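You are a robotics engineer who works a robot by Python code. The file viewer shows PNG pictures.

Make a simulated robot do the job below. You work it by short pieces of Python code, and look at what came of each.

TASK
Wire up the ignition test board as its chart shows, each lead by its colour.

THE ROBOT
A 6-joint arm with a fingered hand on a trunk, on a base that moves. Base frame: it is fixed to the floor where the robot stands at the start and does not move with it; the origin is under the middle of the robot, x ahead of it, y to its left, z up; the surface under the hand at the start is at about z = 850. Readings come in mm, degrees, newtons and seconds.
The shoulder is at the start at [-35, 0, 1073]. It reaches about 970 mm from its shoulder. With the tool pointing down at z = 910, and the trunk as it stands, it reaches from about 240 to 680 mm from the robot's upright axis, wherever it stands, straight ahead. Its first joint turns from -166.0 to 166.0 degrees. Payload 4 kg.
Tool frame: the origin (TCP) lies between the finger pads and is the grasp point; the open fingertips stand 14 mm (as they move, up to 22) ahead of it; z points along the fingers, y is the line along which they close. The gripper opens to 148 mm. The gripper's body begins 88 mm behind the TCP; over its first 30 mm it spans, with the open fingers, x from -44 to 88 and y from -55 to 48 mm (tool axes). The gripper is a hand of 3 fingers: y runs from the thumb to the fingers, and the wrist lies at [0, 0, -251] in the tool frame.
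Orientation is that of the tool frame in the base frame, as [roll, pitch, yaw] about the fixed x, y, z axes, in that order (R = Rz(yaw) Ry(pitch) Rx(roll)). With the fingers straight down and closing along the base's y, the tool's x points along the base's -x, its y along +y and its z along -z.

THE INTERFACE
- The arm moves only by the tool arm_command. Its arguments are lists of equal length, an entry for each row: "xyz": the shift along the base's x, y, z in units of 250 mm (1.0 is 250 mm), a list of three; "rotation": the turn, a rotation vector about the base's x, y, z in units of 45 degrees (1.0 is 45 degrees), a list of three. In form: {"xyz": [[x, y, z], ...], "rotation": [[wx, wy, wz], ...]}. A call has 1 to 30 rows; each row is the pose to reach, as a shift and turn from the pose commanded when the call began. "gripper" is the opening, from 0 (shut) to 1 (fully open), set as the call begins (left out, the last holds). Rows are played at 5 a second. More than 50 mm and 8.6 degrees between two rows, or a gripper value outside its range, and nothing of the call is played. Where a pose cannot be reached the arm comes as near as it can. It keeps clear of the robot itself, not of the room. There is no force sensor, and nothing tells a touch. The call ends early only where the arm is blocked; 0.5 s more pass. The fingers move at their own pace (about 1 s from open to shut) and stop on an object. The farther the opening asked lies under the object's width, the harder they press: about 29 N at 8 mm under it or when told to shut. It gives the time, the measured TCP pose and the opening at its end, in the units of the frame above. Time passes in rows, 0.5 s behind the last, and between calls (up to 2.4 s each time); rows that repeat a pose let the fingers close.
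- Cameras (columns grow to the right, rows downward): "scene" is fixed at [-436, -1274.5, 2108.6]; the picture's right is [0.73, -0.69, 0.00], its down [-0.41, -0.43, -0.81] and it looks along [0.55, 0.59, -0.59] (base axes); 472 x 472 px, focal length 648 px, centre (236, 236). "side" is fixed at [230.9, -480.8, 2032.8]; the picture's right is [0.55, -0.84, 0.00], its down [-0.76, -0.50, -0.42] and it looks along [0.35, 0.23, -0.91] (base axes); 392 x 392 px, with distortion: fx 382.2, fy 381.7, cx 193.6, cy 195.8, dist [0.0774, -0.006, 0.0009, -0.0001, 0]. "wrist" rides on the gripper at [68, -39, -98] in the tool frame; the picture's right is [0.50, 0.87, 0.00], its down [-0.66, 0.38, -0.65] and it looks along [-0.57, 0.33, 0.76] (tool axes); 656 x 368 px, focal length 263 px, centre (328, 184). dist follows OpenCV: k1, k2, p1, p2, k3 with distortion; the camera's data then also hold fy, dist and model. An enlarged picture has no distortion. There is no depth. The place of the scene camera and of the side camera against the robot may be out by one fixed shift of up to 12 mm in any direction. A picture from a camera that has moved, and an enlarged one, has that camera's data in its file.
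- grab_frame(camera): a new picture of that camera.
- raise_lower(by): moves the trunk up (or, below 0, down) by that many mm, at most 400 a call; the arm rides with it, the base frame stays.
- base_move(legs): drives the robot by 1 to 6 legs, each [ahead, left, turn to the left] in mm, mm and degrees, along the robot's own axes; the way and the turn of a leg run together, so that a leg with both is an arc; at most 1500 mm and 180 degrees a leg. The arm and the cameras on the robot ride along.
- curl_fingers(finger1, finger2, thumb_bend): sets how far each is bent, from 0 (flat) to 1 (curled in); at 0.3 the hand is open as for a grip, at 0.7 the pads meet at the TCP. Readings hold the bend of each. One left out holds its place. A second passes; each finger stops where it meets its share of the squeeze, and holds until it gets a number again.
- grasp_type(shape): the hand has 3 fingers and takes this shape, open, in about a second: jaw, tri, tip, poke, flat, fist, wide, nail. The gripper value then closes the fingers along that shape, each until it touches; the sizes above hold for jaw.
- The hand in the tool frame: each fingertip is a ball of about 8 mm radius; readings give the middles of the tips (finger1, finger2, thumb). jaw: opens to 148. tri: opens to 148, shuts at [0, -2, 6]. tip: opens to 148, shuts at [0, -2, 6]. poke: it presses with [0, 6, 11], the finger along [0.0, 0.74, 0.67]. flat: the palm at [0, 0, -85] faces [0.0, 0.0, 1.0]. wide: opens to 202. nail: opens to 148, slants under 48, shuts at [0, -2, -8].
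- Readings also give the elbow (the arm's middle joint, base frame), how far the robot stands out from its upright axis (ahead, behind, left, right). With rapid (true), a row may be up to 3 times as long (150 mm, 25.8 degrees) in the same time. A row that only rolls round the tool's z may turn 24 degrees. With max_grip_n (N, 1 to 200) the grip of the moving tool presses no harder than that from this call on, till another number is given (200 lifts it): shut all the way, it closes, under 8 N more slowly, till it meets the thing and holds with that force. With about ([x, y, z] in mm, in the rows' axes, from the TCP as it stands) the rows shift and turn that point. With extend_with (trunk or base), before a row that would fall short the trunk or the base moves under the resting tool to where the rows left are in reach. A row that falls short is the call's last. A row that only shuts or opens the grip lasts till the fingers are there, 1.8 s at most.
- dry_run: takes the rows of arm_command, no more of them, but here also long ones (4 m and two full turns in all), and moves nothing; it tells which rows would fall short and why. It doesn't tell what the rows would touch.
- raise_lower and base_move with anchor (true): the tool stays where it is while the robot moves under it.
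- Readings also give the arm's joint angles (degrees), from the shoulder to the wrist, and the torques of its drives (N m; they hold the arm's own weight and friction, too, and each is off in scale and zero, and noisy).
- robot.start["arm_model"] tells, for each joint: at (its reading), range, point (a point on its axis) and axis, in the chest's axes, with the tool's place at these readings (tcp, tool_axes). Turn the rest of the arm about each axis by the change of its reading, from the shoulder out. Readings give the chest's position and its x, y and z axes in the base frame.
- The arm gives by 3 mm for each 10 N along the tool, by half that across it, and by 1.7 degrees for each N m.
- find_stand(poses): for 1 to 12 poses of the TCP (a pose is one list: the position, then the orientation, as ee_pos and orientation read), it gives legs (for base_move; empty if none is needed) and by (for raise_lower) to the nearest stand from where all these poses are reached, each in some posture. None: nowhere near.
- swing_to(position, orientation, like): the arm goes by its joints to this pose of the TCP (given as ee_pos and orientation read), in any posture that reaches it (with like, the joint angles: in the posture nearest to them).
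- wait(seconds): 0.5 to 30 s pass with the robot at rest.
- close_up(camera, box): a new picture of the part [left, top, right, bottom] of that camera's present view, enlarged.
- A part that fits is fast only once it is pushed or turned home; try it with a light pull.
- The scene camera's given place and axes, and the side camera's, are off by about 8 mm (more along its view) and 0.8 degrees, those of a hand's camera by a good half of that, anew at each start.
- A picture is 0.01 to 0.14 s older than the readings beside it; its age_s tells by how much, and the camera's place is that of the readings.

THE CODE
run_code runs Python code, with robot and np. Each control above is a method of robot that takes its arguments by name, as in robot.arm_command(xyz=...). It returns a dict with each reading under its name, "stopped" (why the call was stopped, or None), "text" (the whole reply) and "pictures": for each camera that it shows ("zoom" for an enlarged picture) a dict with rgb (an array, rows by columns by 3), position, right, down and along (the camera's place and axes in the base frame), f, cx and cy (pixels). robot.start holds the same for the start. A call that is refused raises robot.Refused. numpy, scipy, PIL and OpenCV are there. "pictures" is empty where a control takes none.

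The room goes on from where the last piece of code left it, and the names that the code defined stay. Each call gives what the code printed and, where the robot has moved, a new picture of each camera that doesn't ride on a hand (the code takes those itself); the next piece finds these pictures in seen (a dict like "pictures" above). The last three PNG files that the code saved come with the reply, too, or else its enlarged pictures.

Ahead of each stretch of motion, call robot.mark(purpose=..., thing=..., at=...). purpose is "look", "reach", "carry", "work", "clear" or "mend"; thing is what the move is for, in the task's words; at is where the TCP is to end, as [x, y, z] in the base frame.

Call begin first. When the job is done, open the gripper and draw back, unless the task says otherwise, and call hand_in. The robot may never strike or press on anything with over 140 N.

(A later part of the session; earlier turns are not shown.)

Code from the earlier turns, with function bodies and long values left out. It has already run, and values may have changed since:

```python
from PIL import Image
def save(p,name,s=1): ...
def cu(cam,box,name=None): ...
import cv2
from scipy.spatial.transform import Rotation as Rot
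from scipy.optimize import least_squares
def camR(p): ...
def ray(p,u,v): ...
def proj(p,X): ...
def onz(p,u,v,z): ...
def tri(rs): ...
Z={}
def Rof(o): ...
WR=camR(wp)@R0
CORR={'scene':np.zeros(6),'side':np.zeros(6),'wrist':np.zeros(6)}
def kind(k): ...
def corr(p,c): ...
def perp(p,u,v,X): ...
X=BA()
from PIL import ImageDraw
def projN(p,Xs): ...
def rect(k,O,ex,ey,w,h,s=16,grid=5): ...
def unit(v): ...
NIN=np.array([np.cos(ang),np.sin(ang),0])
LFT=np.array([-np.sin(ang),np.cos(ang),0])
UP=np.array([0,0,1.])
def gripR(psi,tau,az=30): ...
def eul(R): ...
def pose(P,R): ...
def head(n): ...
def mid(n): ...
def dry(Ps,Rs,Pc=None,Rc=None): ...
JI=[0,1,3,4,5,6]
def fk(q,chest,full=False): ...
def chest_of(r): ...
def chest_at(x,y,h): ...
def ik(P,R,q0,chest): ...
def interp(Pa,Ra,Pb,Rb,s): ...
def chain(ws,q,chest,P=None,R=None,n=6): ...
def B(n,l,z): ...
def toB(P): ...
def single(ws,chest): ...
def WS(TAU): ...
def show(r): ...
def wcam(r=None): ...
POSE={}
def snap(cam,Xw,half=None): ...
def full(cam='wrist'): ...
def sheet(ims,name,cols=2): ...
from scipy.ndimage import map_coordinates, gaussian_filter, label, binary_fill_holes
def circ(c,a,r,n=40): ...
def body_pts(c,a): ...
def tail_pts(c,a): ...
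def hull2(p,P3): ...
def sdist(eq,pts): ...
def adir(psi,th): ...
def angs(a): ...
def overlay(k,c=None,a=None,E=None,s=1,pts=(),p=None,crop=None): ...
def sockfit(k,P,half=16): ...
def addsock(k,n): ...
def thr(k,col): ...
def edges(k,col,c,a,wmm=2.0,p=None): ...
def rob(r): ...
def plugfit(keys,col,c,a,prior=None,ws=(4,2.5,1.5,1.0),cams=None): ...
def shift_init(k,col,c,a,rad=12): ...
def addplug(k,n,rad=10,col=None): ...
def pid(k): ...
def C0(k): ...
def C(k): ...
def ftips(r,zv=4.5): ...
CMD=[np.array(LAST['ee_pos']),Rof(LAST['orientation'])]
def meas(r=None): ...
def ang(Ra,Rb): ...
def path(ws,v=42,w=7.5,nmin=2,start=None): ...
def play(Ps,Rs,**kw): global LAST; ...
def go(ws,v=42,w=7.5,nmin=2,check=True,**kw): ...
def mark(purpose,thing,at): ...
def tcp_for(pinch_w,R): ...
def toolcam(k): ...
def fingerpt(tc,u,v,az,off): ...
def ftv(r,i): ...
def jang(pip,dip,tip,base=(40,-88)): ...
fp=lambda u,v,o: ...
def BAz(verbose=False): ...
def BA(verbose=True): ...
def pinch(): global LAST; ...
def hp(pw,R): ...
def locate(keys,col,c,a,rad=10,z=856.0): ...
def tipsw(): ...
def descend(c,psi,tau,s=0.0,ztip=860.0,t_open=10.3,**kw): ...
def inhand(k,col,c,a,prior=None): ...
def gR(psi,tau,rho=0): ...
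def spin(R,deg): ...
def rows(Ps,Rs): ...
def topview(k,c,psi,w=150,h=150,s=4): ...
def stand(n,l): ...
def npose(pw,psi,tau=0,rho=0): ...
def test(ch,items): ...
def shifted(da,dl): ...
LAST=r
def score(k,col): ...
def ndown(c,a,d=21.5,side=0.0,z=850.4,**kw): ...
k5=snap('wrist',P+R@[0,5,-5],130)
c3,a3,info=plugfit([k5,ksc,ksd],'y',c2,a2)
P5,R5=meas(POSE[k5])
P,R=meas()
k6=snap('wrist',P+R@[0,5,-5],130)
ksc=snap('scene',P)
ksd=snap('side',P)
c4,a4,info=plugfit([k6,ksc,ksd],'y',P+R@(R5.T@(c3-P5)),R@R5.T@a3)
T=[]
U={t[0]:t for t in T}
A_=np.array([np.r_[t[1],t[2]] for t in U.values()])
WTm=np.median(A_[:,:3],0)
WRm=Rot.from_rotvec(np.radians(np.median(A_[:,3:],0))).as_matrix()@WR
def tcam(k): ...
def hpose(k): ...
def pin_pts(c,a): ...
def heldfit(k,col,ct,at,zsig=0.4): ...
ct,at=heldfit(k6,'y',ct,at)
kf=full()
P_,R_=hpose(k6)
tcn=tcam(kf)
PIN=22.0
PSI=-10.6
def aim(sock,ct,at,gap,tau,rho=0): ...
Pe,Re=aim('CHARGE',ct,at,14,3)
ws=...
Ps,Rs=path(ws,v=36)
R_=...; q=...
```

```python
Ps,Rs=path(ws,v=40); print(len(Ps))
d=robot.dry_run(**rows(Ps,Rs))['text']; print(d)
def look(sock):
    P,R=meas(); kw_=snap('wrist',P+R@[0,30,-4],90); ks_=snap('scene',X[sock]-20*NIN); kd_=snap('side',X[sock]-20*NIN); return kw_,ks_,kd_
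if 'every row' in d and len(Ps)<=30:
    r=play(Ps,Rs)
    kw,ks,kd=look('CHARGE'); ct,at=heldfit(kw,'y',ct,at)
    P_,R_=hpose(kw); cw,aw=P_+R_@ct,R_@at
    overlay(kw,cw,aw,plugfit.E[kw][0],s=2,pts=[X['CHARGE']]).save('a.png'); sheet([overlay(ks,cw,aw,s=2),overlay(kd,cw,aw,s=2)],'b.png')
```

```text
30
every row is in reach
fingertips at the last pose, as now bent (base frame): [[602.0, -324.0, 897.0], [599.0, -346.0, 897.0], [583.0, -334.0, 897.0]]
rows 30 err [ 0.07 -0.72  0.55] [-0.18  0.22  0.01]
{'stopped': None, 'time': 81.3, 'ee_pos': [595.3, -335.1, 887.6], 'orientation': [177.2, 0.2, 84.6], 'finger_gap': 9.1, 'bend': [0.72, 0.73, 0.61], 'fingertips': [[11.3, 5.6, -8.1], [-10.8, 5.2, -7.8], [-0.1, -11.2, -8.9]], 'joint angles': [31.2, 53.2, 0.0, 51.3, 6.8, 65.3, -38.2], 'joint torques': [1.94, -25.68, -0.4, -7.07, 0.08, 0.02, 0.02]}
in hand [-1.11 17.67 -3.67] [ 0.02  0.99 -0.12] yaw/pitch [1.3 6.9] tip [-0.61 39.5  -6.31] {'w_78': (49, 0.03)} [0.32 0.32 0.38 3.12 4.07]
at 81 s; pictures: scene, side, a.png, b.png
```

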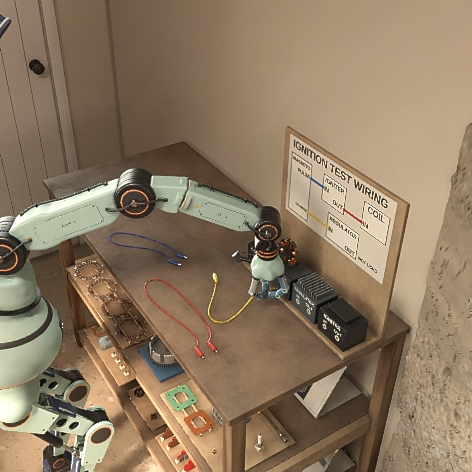

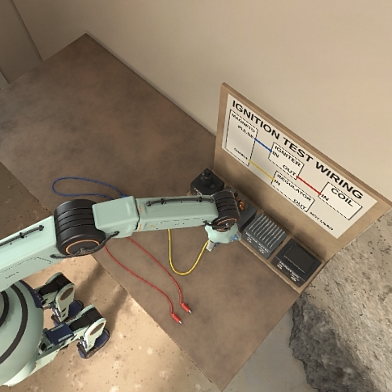

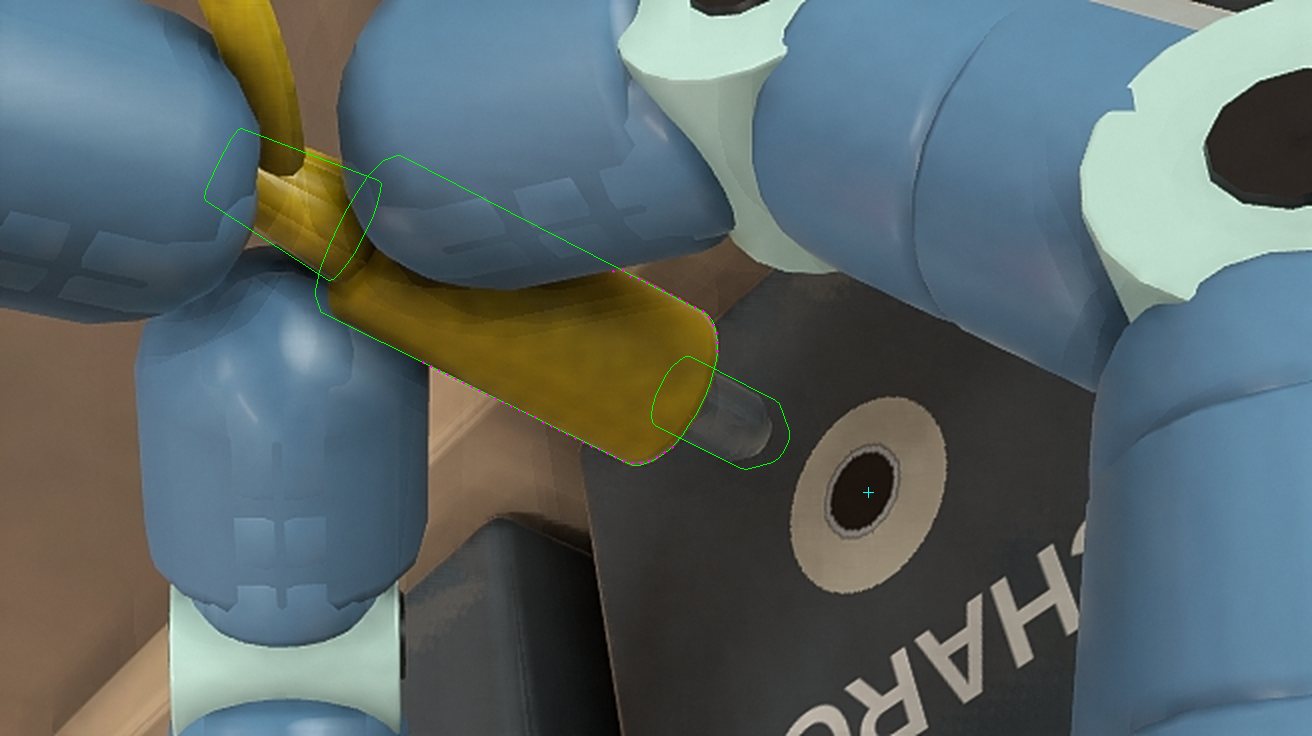

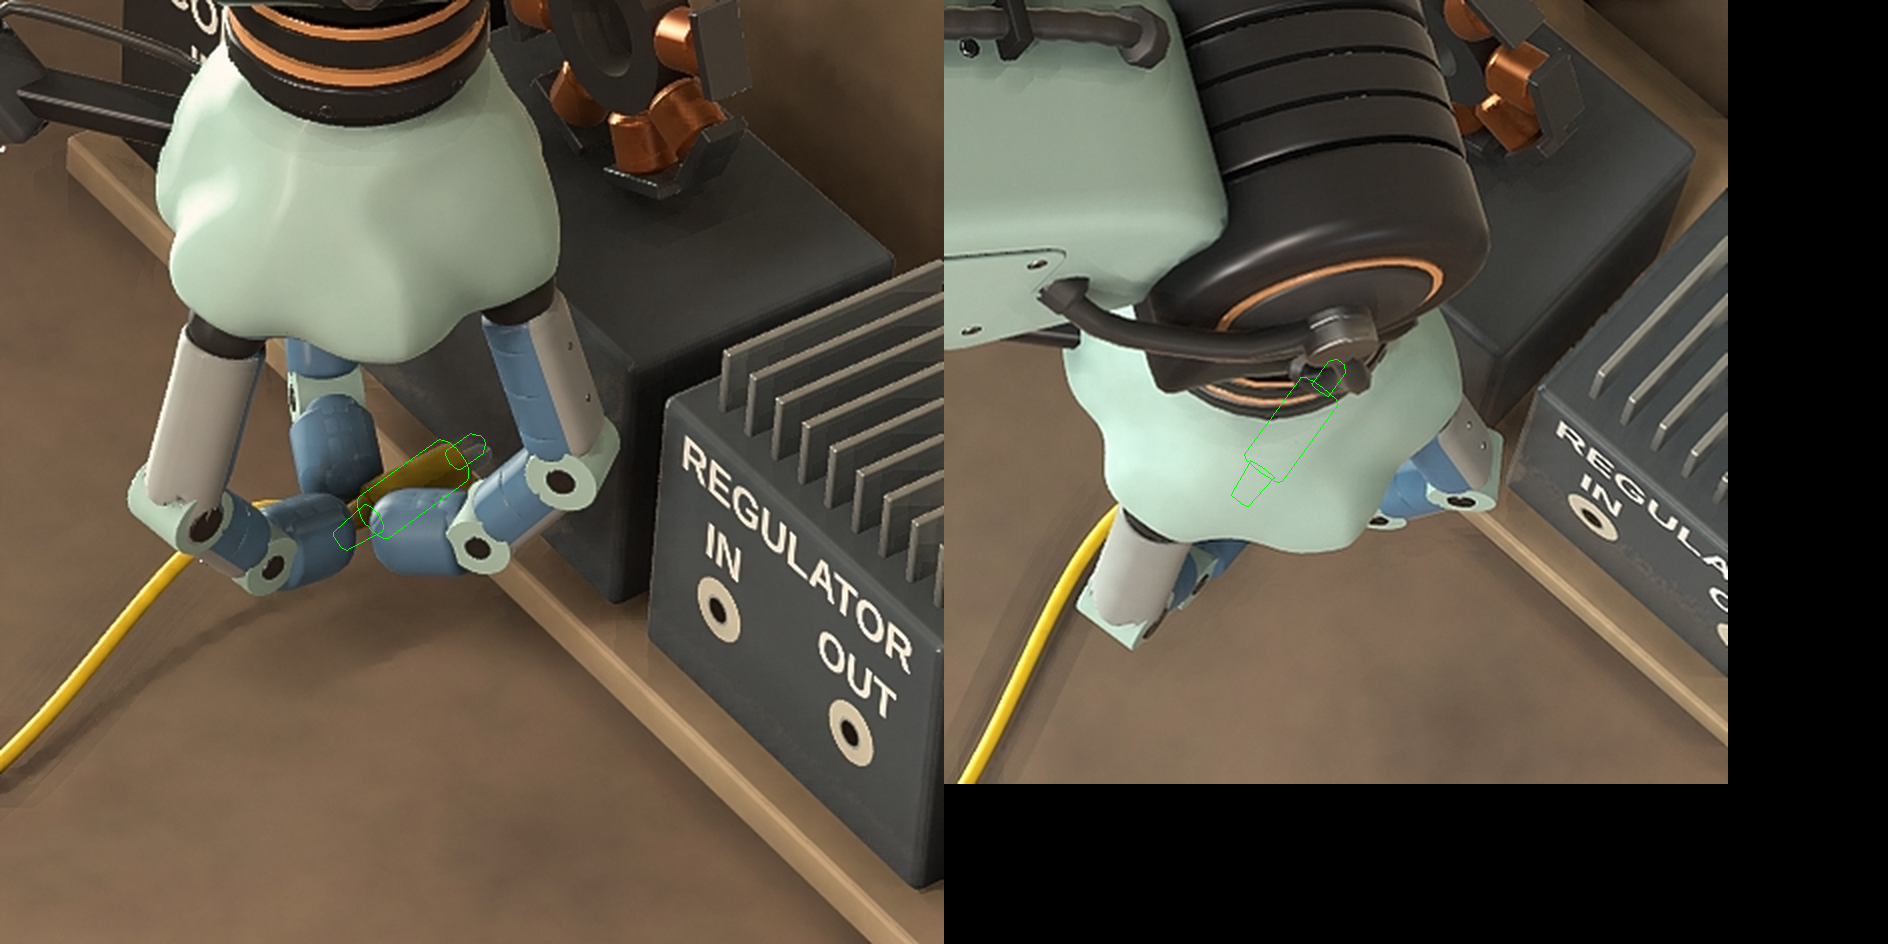

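```python
def tdir(yaw,pit): y,p=np.radians([yaw,pit]); return np.array([np.sin(y)*np.cos(p),np.cos(y)*np.cos(p),-np.sin(p)])
def tang(at): return np.degrees(np.arctan2(at[0],at[1])),np.degrees(-np.arcsin(at[2]))
def hpose2(k):
    P1,R1=hpose(k); P2,R2=meas(POSE[k]); return (P1+P2)/2,interp(P1,R1,P2,R2,0.5)[1]
def relfit(sock,kw,fixed,col,ct,at,use_sock=True,rs=0.4,asig=4):
    P_,R_=hpose2(kw); tc=tcam(kw); x0=np.r_[ct,tang(at),0,0,0]; x=x0.copy(); rear0=ct-13*at
    sf=sockfit(kw,X[sock]) if (sock and use_sock) else None
    if sf: so,sd_=ray(tc,*sf[0])
    for w in (2.5,1.5,1.0,0.7):
        c_,a_=x[:3],tdir(*x[3:5]); E={kw:edges(kw,col,c_,a_,w,tc)}
        for k in fixed: E[k]=edges(k,col,P_+x[5:]+R_@c_,R_@a_,w+0.3)
        cams={k:C(k) for k in fixed}
        def f(dx):
            x=x0+dx; c_,a_=x[:3],tdir(*x[3:5]); r=[]
            if len(E[kw][0]): r+=list(0.5*rob(sdist(hull2(tc,body_pts(c_,a_))[1],E[kw][0])/E[kw][1]/(0.12*w)))
            for k in fixed:
                if len(E[k][0]): r+=list(0.4*rob(sdist(hull2(cams[k],body_pts(P_+x[5:]+R_@c_,R_@a_))[1],E[k][0])/E[k][1]/(0.25*w)))
            r+=list((c_-13*a_-rear0)/rs)+list(dx[3:5]/asig)+list(x[5:]/0.6)
            if sf:
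                q=R_.T@(X[sock]-P_-x[5:])-so; r+=list((q-sd_*(q@sd_))/0.15)
            return np.array(r)
        def J(dx): return np.stack([(f(dx+h)-f(dx-h))/0.04 for h in np.eye(8)*0.02],1)
        s=least_squares(f,x-x0,jac=J); x=x0+s.x
    ct,at=x[:3],tdir(*x[3:5]); Pt=P_+x[5:]; cw,aw=Pt+R_@ct,R_@at; tip=cw+PIN*aw
    sg=np.sqrt(np.diag(np.linalg.inv(s.jac.T@s.jac)))
    print('in hand',ct,'yaw/pitch',x[3:5],'+-',sg[3:5],'delta',x[5:],'edges',{k:len(E[k][0]) for k in E},'socket seen',bool(sf),sf and round(sf[2],2))
    if sock:
        d=tip-X[sock]; print('tip vs socket (n,l,u)',np.array([d@NIN,d@LFT,d[2]]),'plug yaw/pitch in world',np.round([angs(aw)[0]-PSI,angs(aw)[1]],1),'true-cmd',Pt-CMD[0])
    relfit.E=E; relfit.pose=(Pt,R_)
    ims=[overlay(kw,ct,at,E[kw][0],s=1.5,p=tc,pts=[R_.T@(X[sock]-Pt)] if sock else [])]+[overlay(k,cw,aw,E[k][0],s=2).crop((200,200,750,750)) for k in fixed]
    sheet(ims,'a.png',2)
    return ct,at
ct0,at0=np.array([-1.05,17.7,-3.5]),tdir(-4.2,-1.5)
ct,at=relfit('CHARGE',kw,[ks],'y',ct0,at0)
# compare with the picture right after the lift
def samecam(k,kref):
    a_,b_=Z[k],Z[kref]; M=np.array([[b_['f']/a_['f'],0,b_['cx']-a_['cx']*b_['f']/a_['f']],[0,b_['f']/a_['f'],b_['cy']-a_['cy']*b_['f']/a_['f']]]); return cv2.warpAffine(a_['rgb'],M,(656,368),flags=cv2.INTER_CUBIC)
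Image.fromarray((samecam(k6,kw)*0.5+Z[kw]['rgb']*0.5).astype(np.uint8)).resize((1312,736),Image.LANCZOS).save('b.png')
```

```text
in hand [-0.75 17.81 -4.14] yaw/pitch [-3.45  0.78] +- [0.43 0.55] delta [0.89 0.77 0.01] edges {'w_78': 50, 'sc_79': 57} socket seen True 6.53
tip vs socket (n,l,u) [-13.18   2.25   2.65] plug yaw/pitch in world [1.7 3.6] true-cmd [0.96 1.18 0.88]
at 81 s; pictures: a.png, b.png
```

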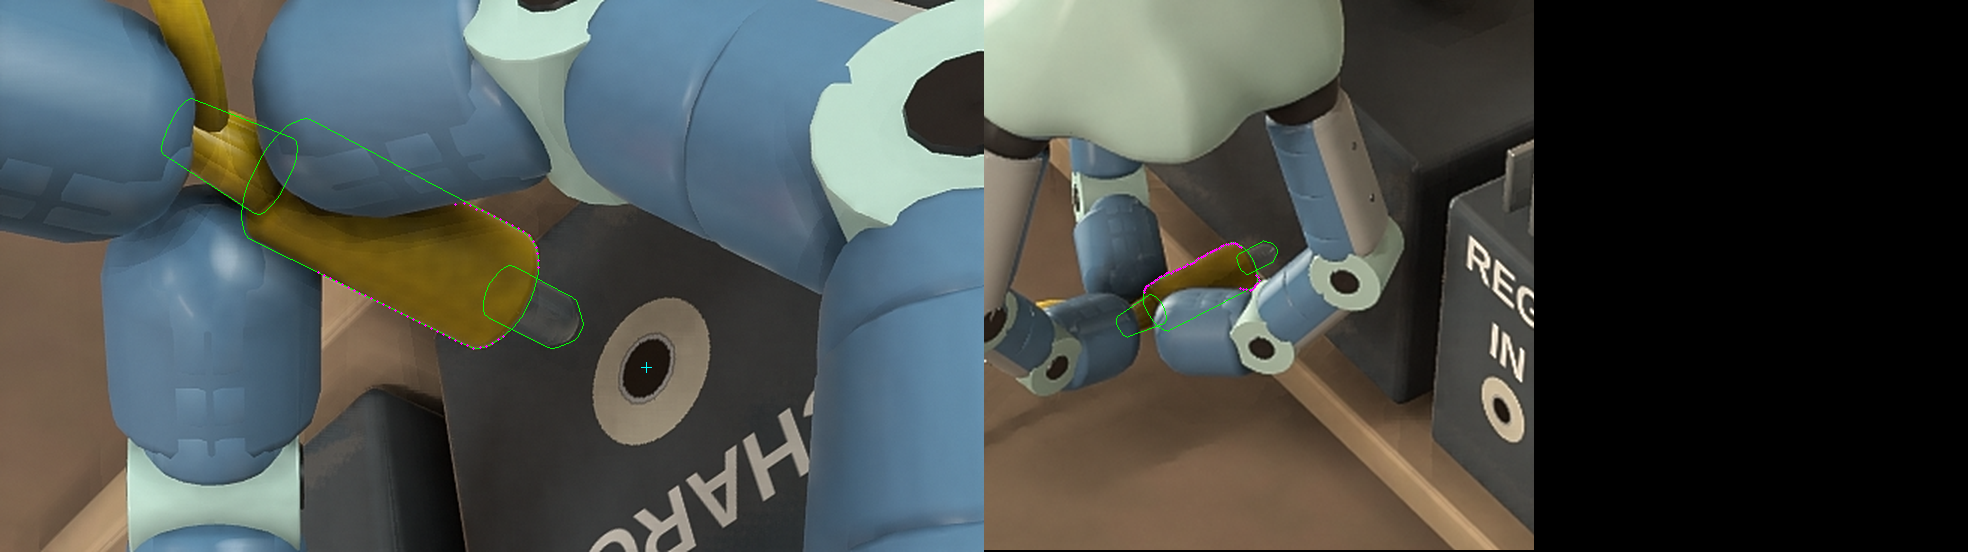

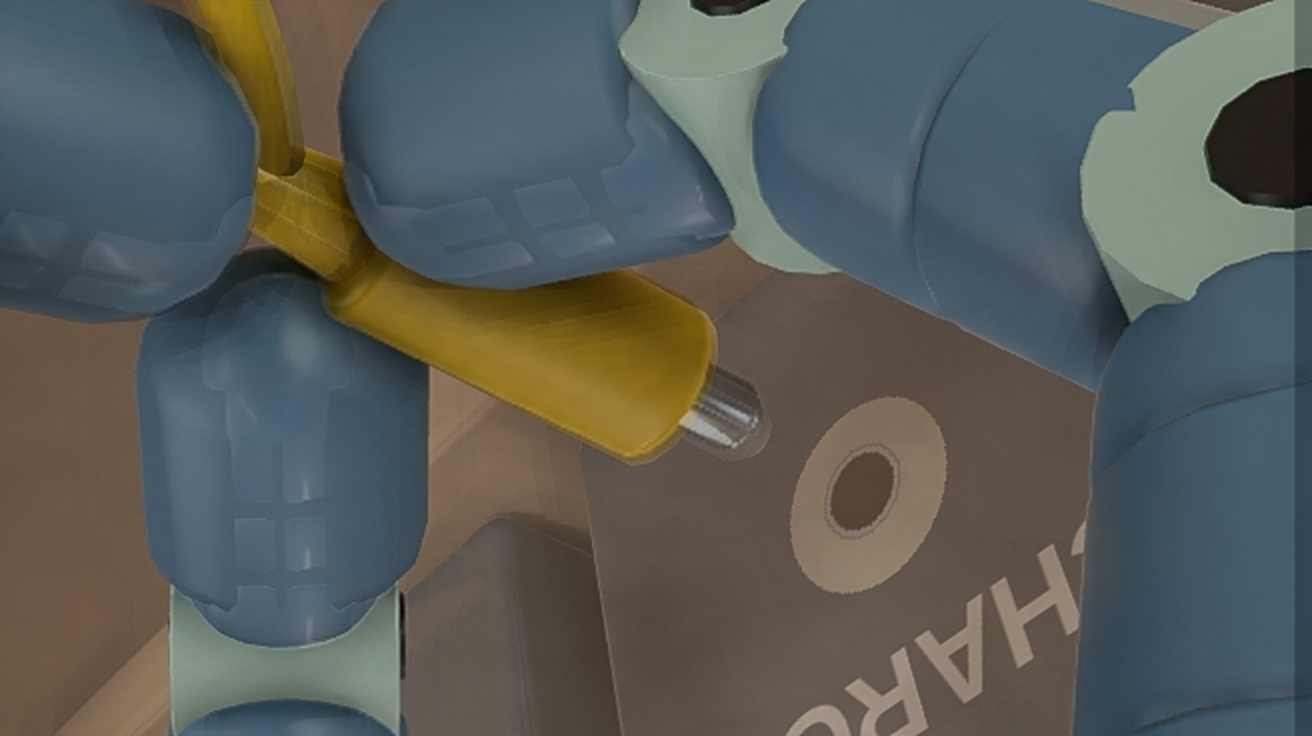

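```python
def target(sock,ct,at,gap,tau,pitch=None,dl=0,du=0,rho=0):
    """hand pose for the pin's tip at `gap`; with `pitch` the plug is taken to have pivoted in the pinch to that world pitch"""
    yaw,pit=tang(at); R_=gR(PSI-yaw,tau,rho); tip=X[sock]-gap*NIN+dl*LFT+du*UP
    if pitch is None: return tip-R_@(ct+PIN*at),R_
    piv=ct-12*at; return tip-(PIN+12)*adir(PSI,pitch)-R_@piv,R_
def cmd_for(Pw,Rw):
    Pt,Rt=relfit.pose; return Pw-(Pt-CMD[0]),(CMD[1]@Rt.T)@Rw
Pw,Rw=target('CHARGE',ct,at,2,3)
mark('work','yellow plug into magneto CHARGE',target('CHARGE',ct,at,-9,9,0)[0])
r=go([cmd_for(Pw,Rw)],v=5,nmin=4)
kw,ks,kd=look('CHARGE'); ct,at=relfit('CHARGE',kw,[ks],'y',ct,at); sheet([overlay(kw,s=2),],'b.png')
```

```text
rows 4 err [ 0.18 -0.14 -0.07] [-0.32  0.14  0.22]
{'stopped': None, 'time': 82.3, 'ee_pos': [606.2, -337.6, 884.2], 'orientation': [176.9, 0.1, 83.1], 'finger_gap': 9.1, 'bend': [0.72, 0.73, 0.61], 'fingertips': [[11.3, 5.6, -8.1], [-10.8, 5.2, -7.8], [-0.1, -11.2, -8.9]], 'joint angles': [30.9, 55.6, 0.0, 46.6, 7.0, 67.4, -36.2], 'joint torques': [1.97, -26.19, -0.37, -7.12, 0.12, -0.01, 0.0]}
in hand [-0.57 17.71 -4.35] yaw/pitch [-3.68  0.65] +- [0.43 0.55] delta [0.52 0.92 0.28] edges {'w_81': 50, 'sc_82': 57} socket seen True 6.53
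tip vs socket (n,l,u) [-2.77 -0.37  0.61] plug yaw/pitch in world [-0.   3.7] true-cmd [0.21 0.7  1.3 ]
at 82 s; pictures: scene, side, a.png, b.png
```

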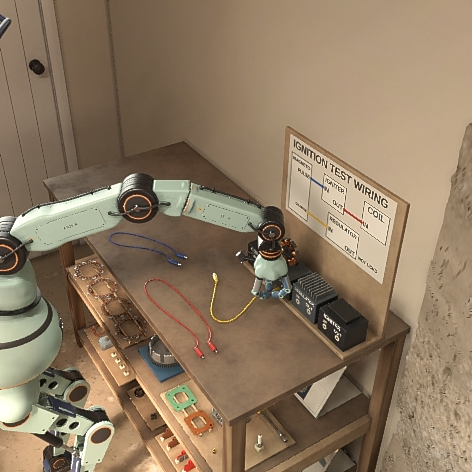

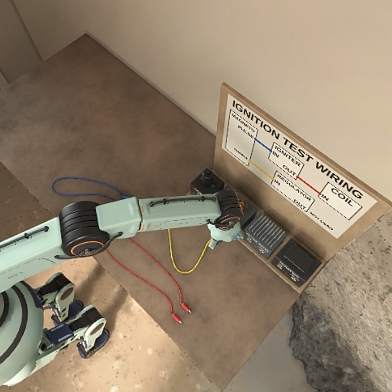

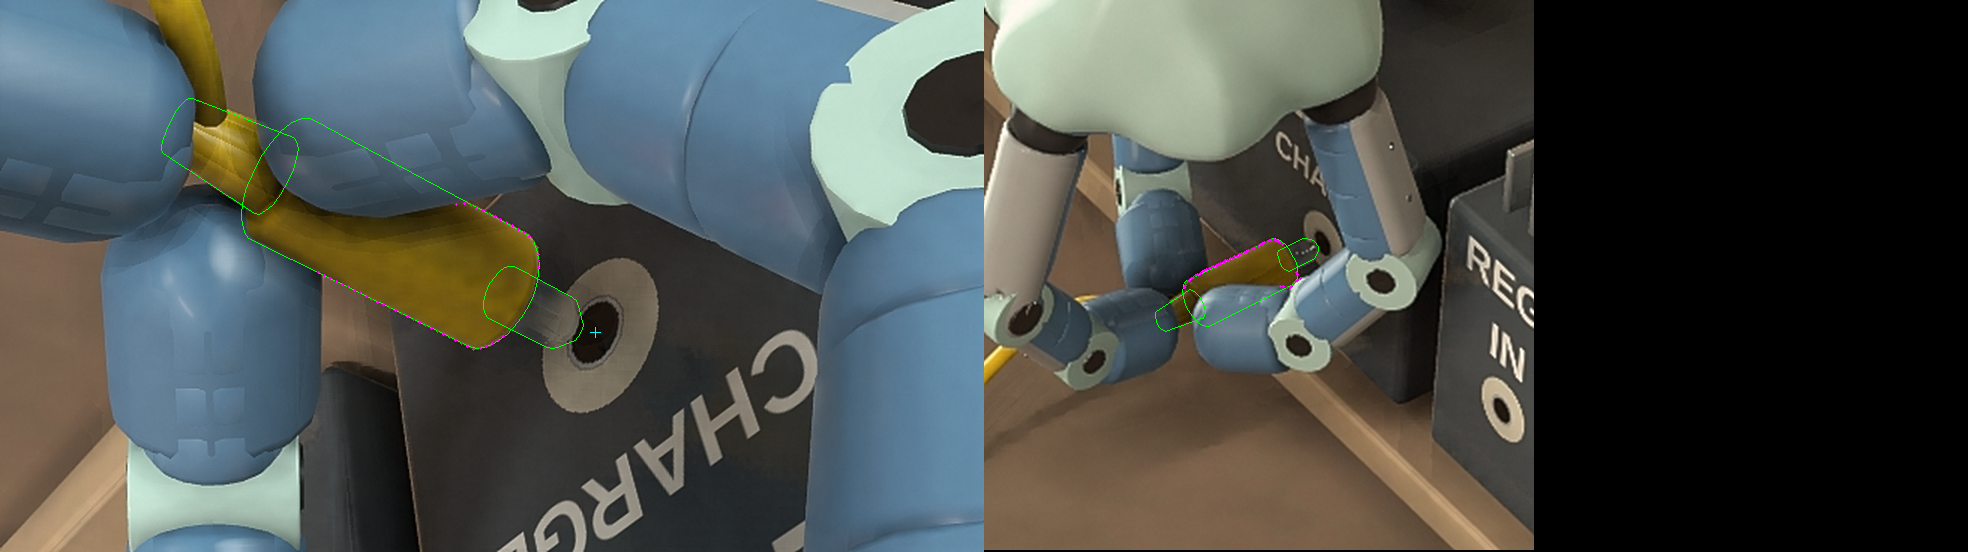

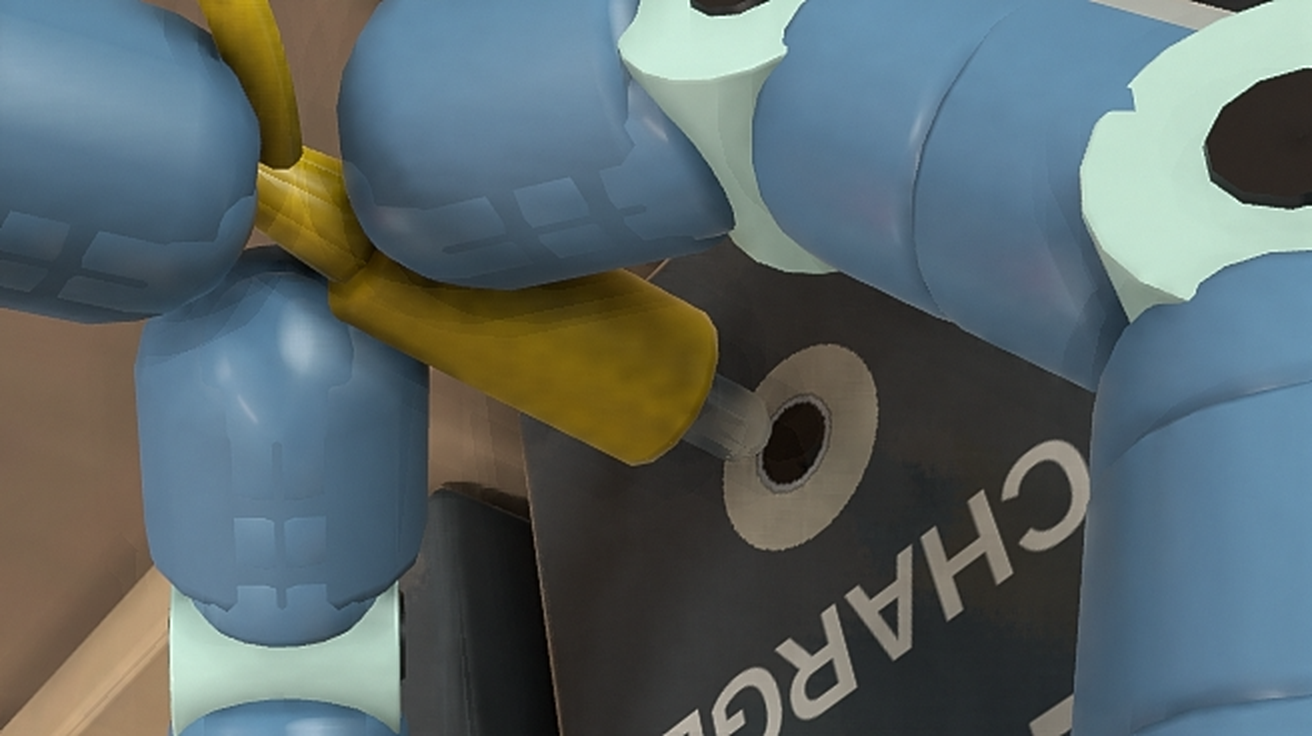

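```python
Pw,Rw=target('CHARGE',ct,at,-4.5,4.5,pitch=4.0)
r=go([cmd_for(Pw,Rw)],v=2.2,nmin=4)
def look2(sock,col):
    global ct,at,kw,ks,kd
    kw,ks,kd=look(sock); ct,at=relfit(sock,kw,[ks],col,ct,at,use_sock=False,rs=1.0); sheet([overlay(kw,s=2),],'b.png')
look2('CHARGE','y')
```

```text
rows 6 err [-1.36 -1.04  1.56] [-0.05  0.16  0.21]
{'stopped': None, 'time': 83.7, 'ee_pos': [612.0, -339.5, 884.9], 'orientation': [175.5, -0.2, 83.1], 'finger_gap': 9.0, 'bend': [0.72, 0.73, 0.61], 'fingertips': [[12.3, 5.3, -8.5], [-11.2, 3.5, -9.3], [1.2, -11.9, -9.1]], 'joint angles': [30.9, 55.9, 0.0, 46.4, 8.1, 66.3, -36.7], 'joint torques': [0.83, -26.75, -0.43, -8.79, 0.5, -0.69, 0.03]}
in hand [-0.05 16.41 -5.36] yaw/pitch [-4.3   2.11] +- [0.45 0.58] delta [-0.06  0.26  0.15] edges {'w_84': 50, 'sc_85': 58} socket seen False None
tip vs socket (n,l,u) [ 1.67 -0.97  1.59] plug yaw/pitch in world [-0.7  6.5] true-cmd [-1.29 -0.12  0.79]
at 84 s; pictures: scene, side, a.png, b.png
```

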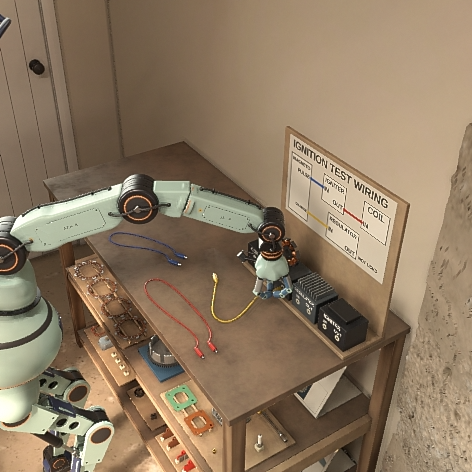

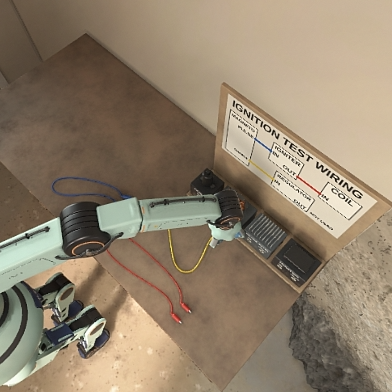

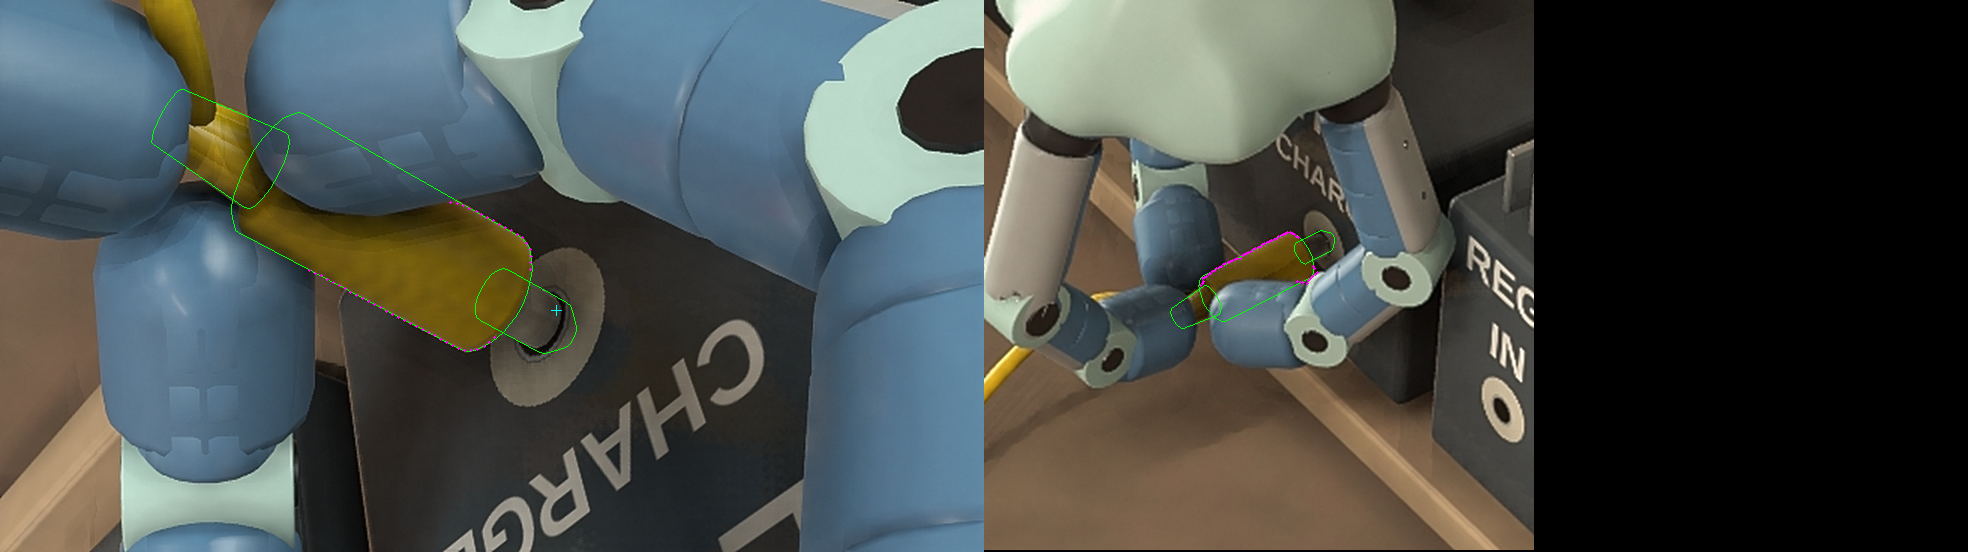

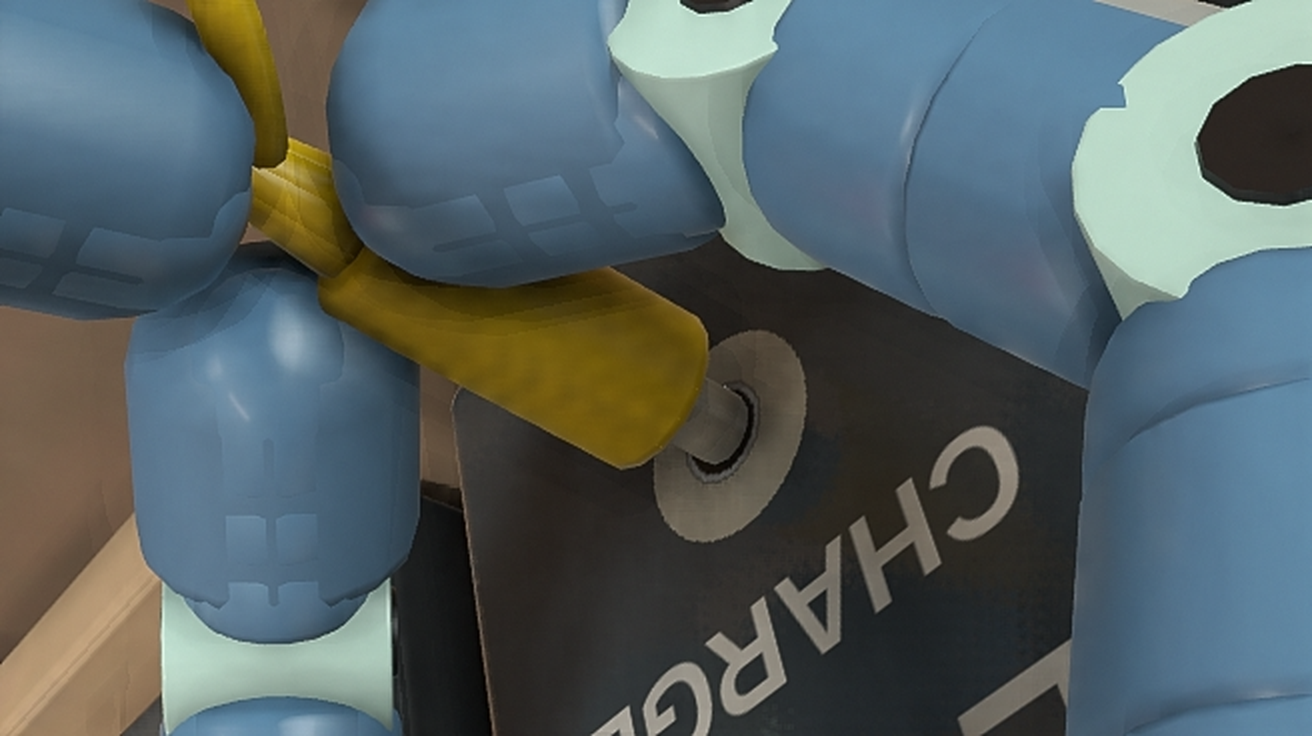

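```python
def push(dn,du=0.0,dl=0.0,dtau=0.0,n=5,**kw):
    R2=Rot.from_rotvec(-LFT*np.radians(dtau)).as_matrix()@CMD[1]; piv=ct-12*at
    P2=CMD[0]+CMD[1]@piv+dn*NIN+du*UP+dl*LFT-R2@piv
    return play(*zip(*[interp(CMD[0],CMD[1],P2,R2,(i+1)/n) for i in range(n)]),**kw)
r=push(5,du=0.5,dtau=1.5,n=5,gripper=0.0,max_grip_n=12)
look2('CHARGE','y')
```

```text
rows 5 err [-4.31 -0.7  -0.74] [-0.07  0.06  0.1 ]
{'stopped': None, 'time': 85.2, 'ee_pos': [614.1, -340.1, 883.0], 'orientation': [173.9, -0.1, 83.0], 'finger_gap': 7.5, 'bend': [0.72, 0.73, 0.61], 'fingertips': [[12.4, 4.5, -8.8], [-11.0, 3.2, -7.4], [1.2, -11.9, -9.1]], 'joint angles': [31.2, 55.3, 0.0, 47.8, 9.2, 64.3, -37.5], 'joint torques': [-1.18, -28.67, -0.49, -11.68, 1.34, -2.21, 0.08]}
in hand [ 0.39 15.73 -4.87] yaw/pitch [-2.77  1.16] +- [0.49 0.63] delta [ 0.53 -0.26  0.28] edges {'w_87': 49, 'sc_88': 58} socket seen False None
tip vs socket (n,l,u) [ 3.5  -0.45  1.22] plug yaw/pitch in world [0.8 7.2] true-cmd [-3.77 -0.12 -0.12]
at 85 s; pictures: scene, side, a.png, b.png
```

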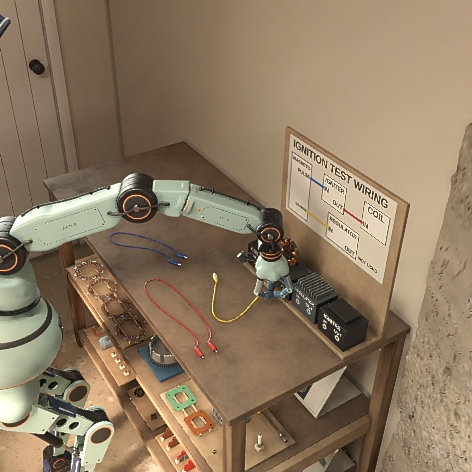

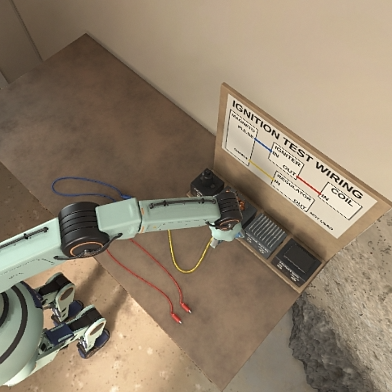

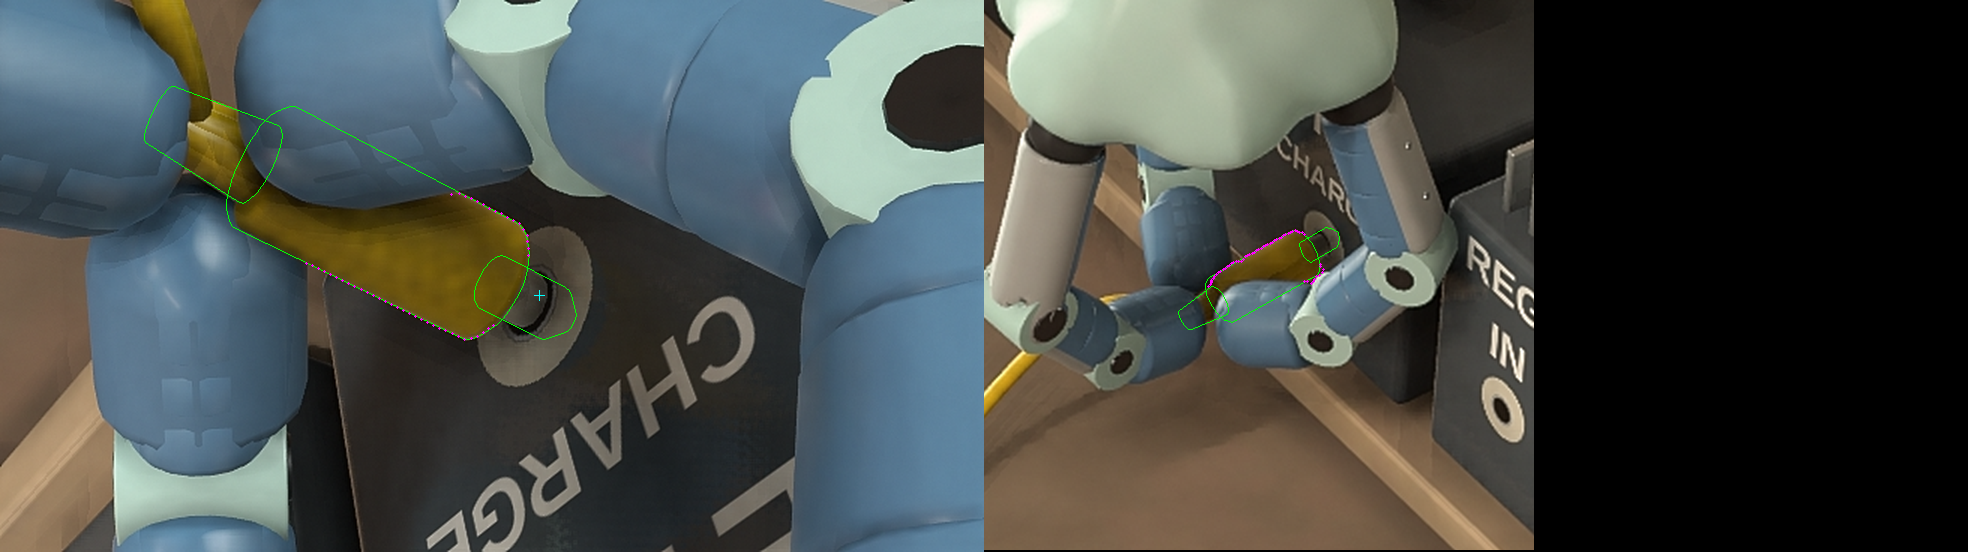

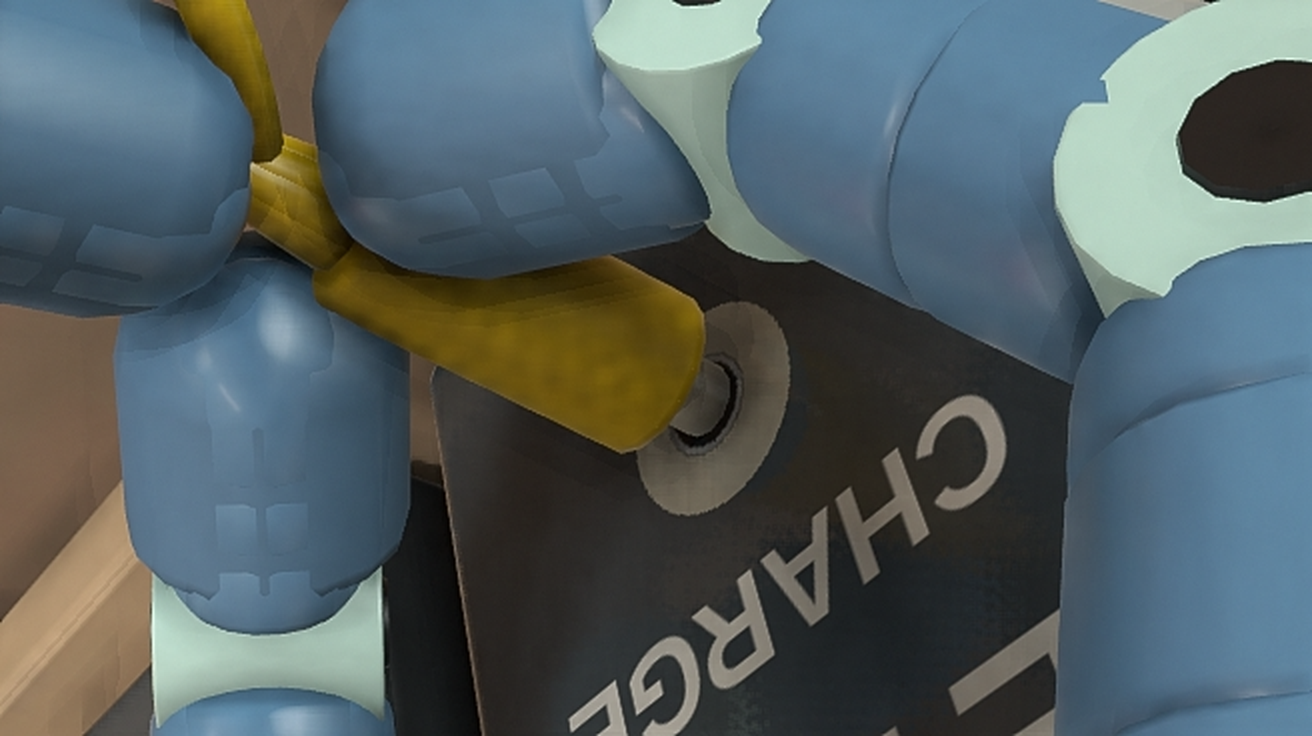

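```python
r=push(3,du=3.2,dtau=4,n=5)
look2('CHARGE','y')
```

```text
rows 5 err [-3.41  0.12 -0.23] [-0.19  0.37  0.2 ]
{'stopped': None, 'time': 86.5, 'ee_pos': [618.3, -339.9, 886.5], 'orientation': [170.2, 0.3, 83.1], 'finger_gap': 7.1, 'bend': [0.74, 0.75, 0.62], 'fingertips': [[10.2, 2.8, -10.3], [-8.0, 1.1, -10.4], [-0.8, -9.5, -9.8]], 'joint angles': [31.6, 52.4, 0.0, 53.7, 12.0, 58.1, -39.9], 'joint torques': [-0.56, -27.97, -0.41, -10.93, 1.3, -2.04, 0.02]}
in hand [ 0.21 16.64 -3.66] yaw/pitch [-2.76 -8.59] +- [0.76 0.9 ] delta [0.01 0.01 0.01] edges {'w_90': 48, 'sc_91': 35} socket seen False None
tip vs socket (n,l,u) [ 7.53 -0.18  1.58] plug yaw/pitch in world [1.  1.3] true-cmd [-3.85  0.16 -0.45]
at 87 s; pictures: scene, side, a.png, b.png
```

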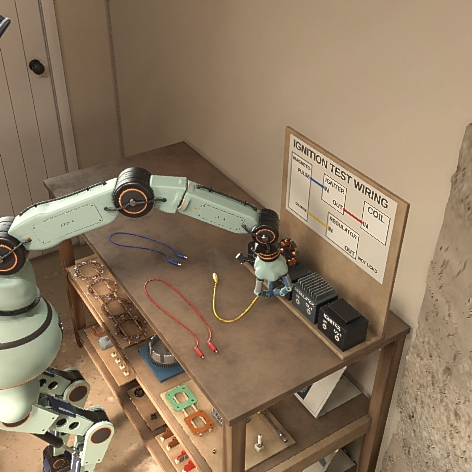

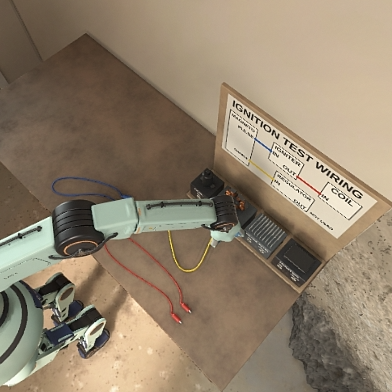

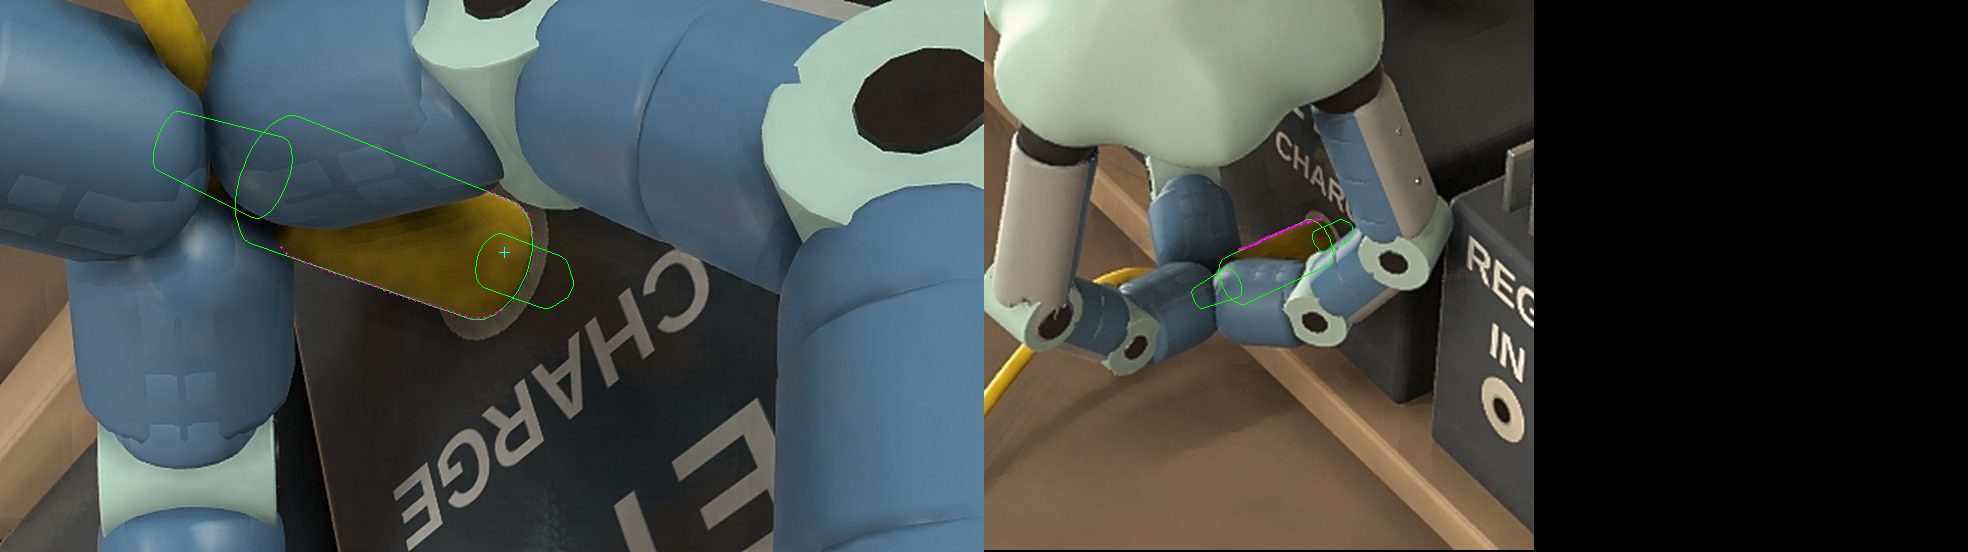

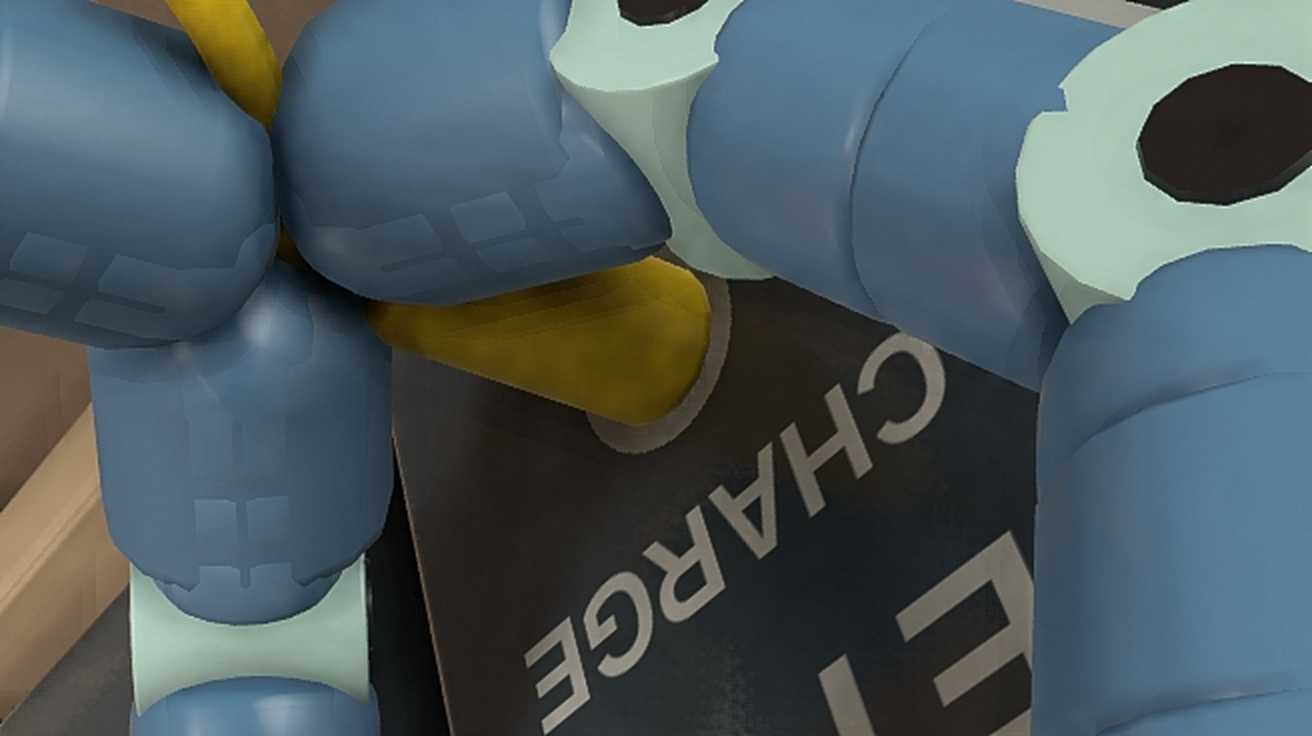

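```python
def seatview(k,sock,half=16,s=24):
    im=rect(k,X[sock],-LFT,-UP,2*half,2*half,s=s,grid=0); return im
def seatgap(k,sock,col,draw=True):
    """fit the ring's outline and the body's outline in one picture; gives the gap between body and ring"""
    p=C(k); s=16; half=16; im=np.array(rect(k,X[sock],-LFT,-UP,2*half,2*half,s=s,grid=0)).astype(float); im=gaussian_filter(im,(1.5,1.5,0)); g=im.sum(2)
    pts=[]
    for th in np.radians(np.arange(0,360,4)):
        rr=np.arange(6.0,11.5,0.05); u=(rr*np.cos(th)+half)*s; v=(rr*np.sin(th)+half)*s
        rgb=np.stack([map_coordinates(im[...,j],[v-.5,u-.5],order=1) for j in range(3)],1); gg=rgb.sum(1); dg=np.gradient(gg); i=dg[12:-12].argmin()+12
        a_,b_=rgb[i-10],rgb[i+11]
        if a_.sum()>1.35*b_.sum() and a_[2]>0.6*a_[0] and a_[0]>=a_[2] and a_[1]>0.8*a_[0] and b_[2]>0.7*b_[0] and b_[0]>0.7*b_[2]: pts.append([rr[i]*np.cos(th),rr[i]*np.sin(th)])
    pts=np.array(pts); f=least_squares(lambda x:np.r_[rob((np.hypot(*(pts-x).T)-RING)/0.1),x/1.0],[0.01,0.01]); off=f.x
    Xs=X[sock]-LFT*off[0]-UP*off[1]
    c0=Xs-13.3*NIN
    c_,a_,info=plugfit([k],col,c0,NIN,ws=(2,1.5,1,0.7),prior=lambda x:list(np.array([(x[:3]+13*adir(*x[3:])-Xs)@LFT,(x[:3]+13*adir(*x[3:])-Xs)@UP])/0.05)+[(x[3]-PSI)/1.5,x[4]/1.5])
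    gap=-(c_+13*a_-Xs)@NIN; print(sock,'ring pts',len(pts),'off',off,'gap %.2f'%gap,'yaw/pitch',np.round([angs(a_)[0]-PSI,angs(a_)[1]],1),info)
    o=overlay(k,c_,a_,plugfit.E[k][0],s=2); d=ImageDraw.Draw(o); V=projN(p,circ(Xs,NIN,RING))*2; d.line([tuple(v) for v in V]+[tuple(V[0])],fill=(0,255,255))
    return gap,o
rect('w_78',X['CHARGE'],-LFT,-UP,30,30,s=24,grid=5).save('b.png')
RING=8.4
gap,o=seatgap(kw,'CHARGE','y'); o.save('a.png')
```

```text
CHARGE ring pts 21 off [2.23 1.52] gap -0.77 yaw/pitch [ 0.9 -0.8] {'w_90': (52, 0.1)}
at 87 s; pictures: b.png, a.png
```

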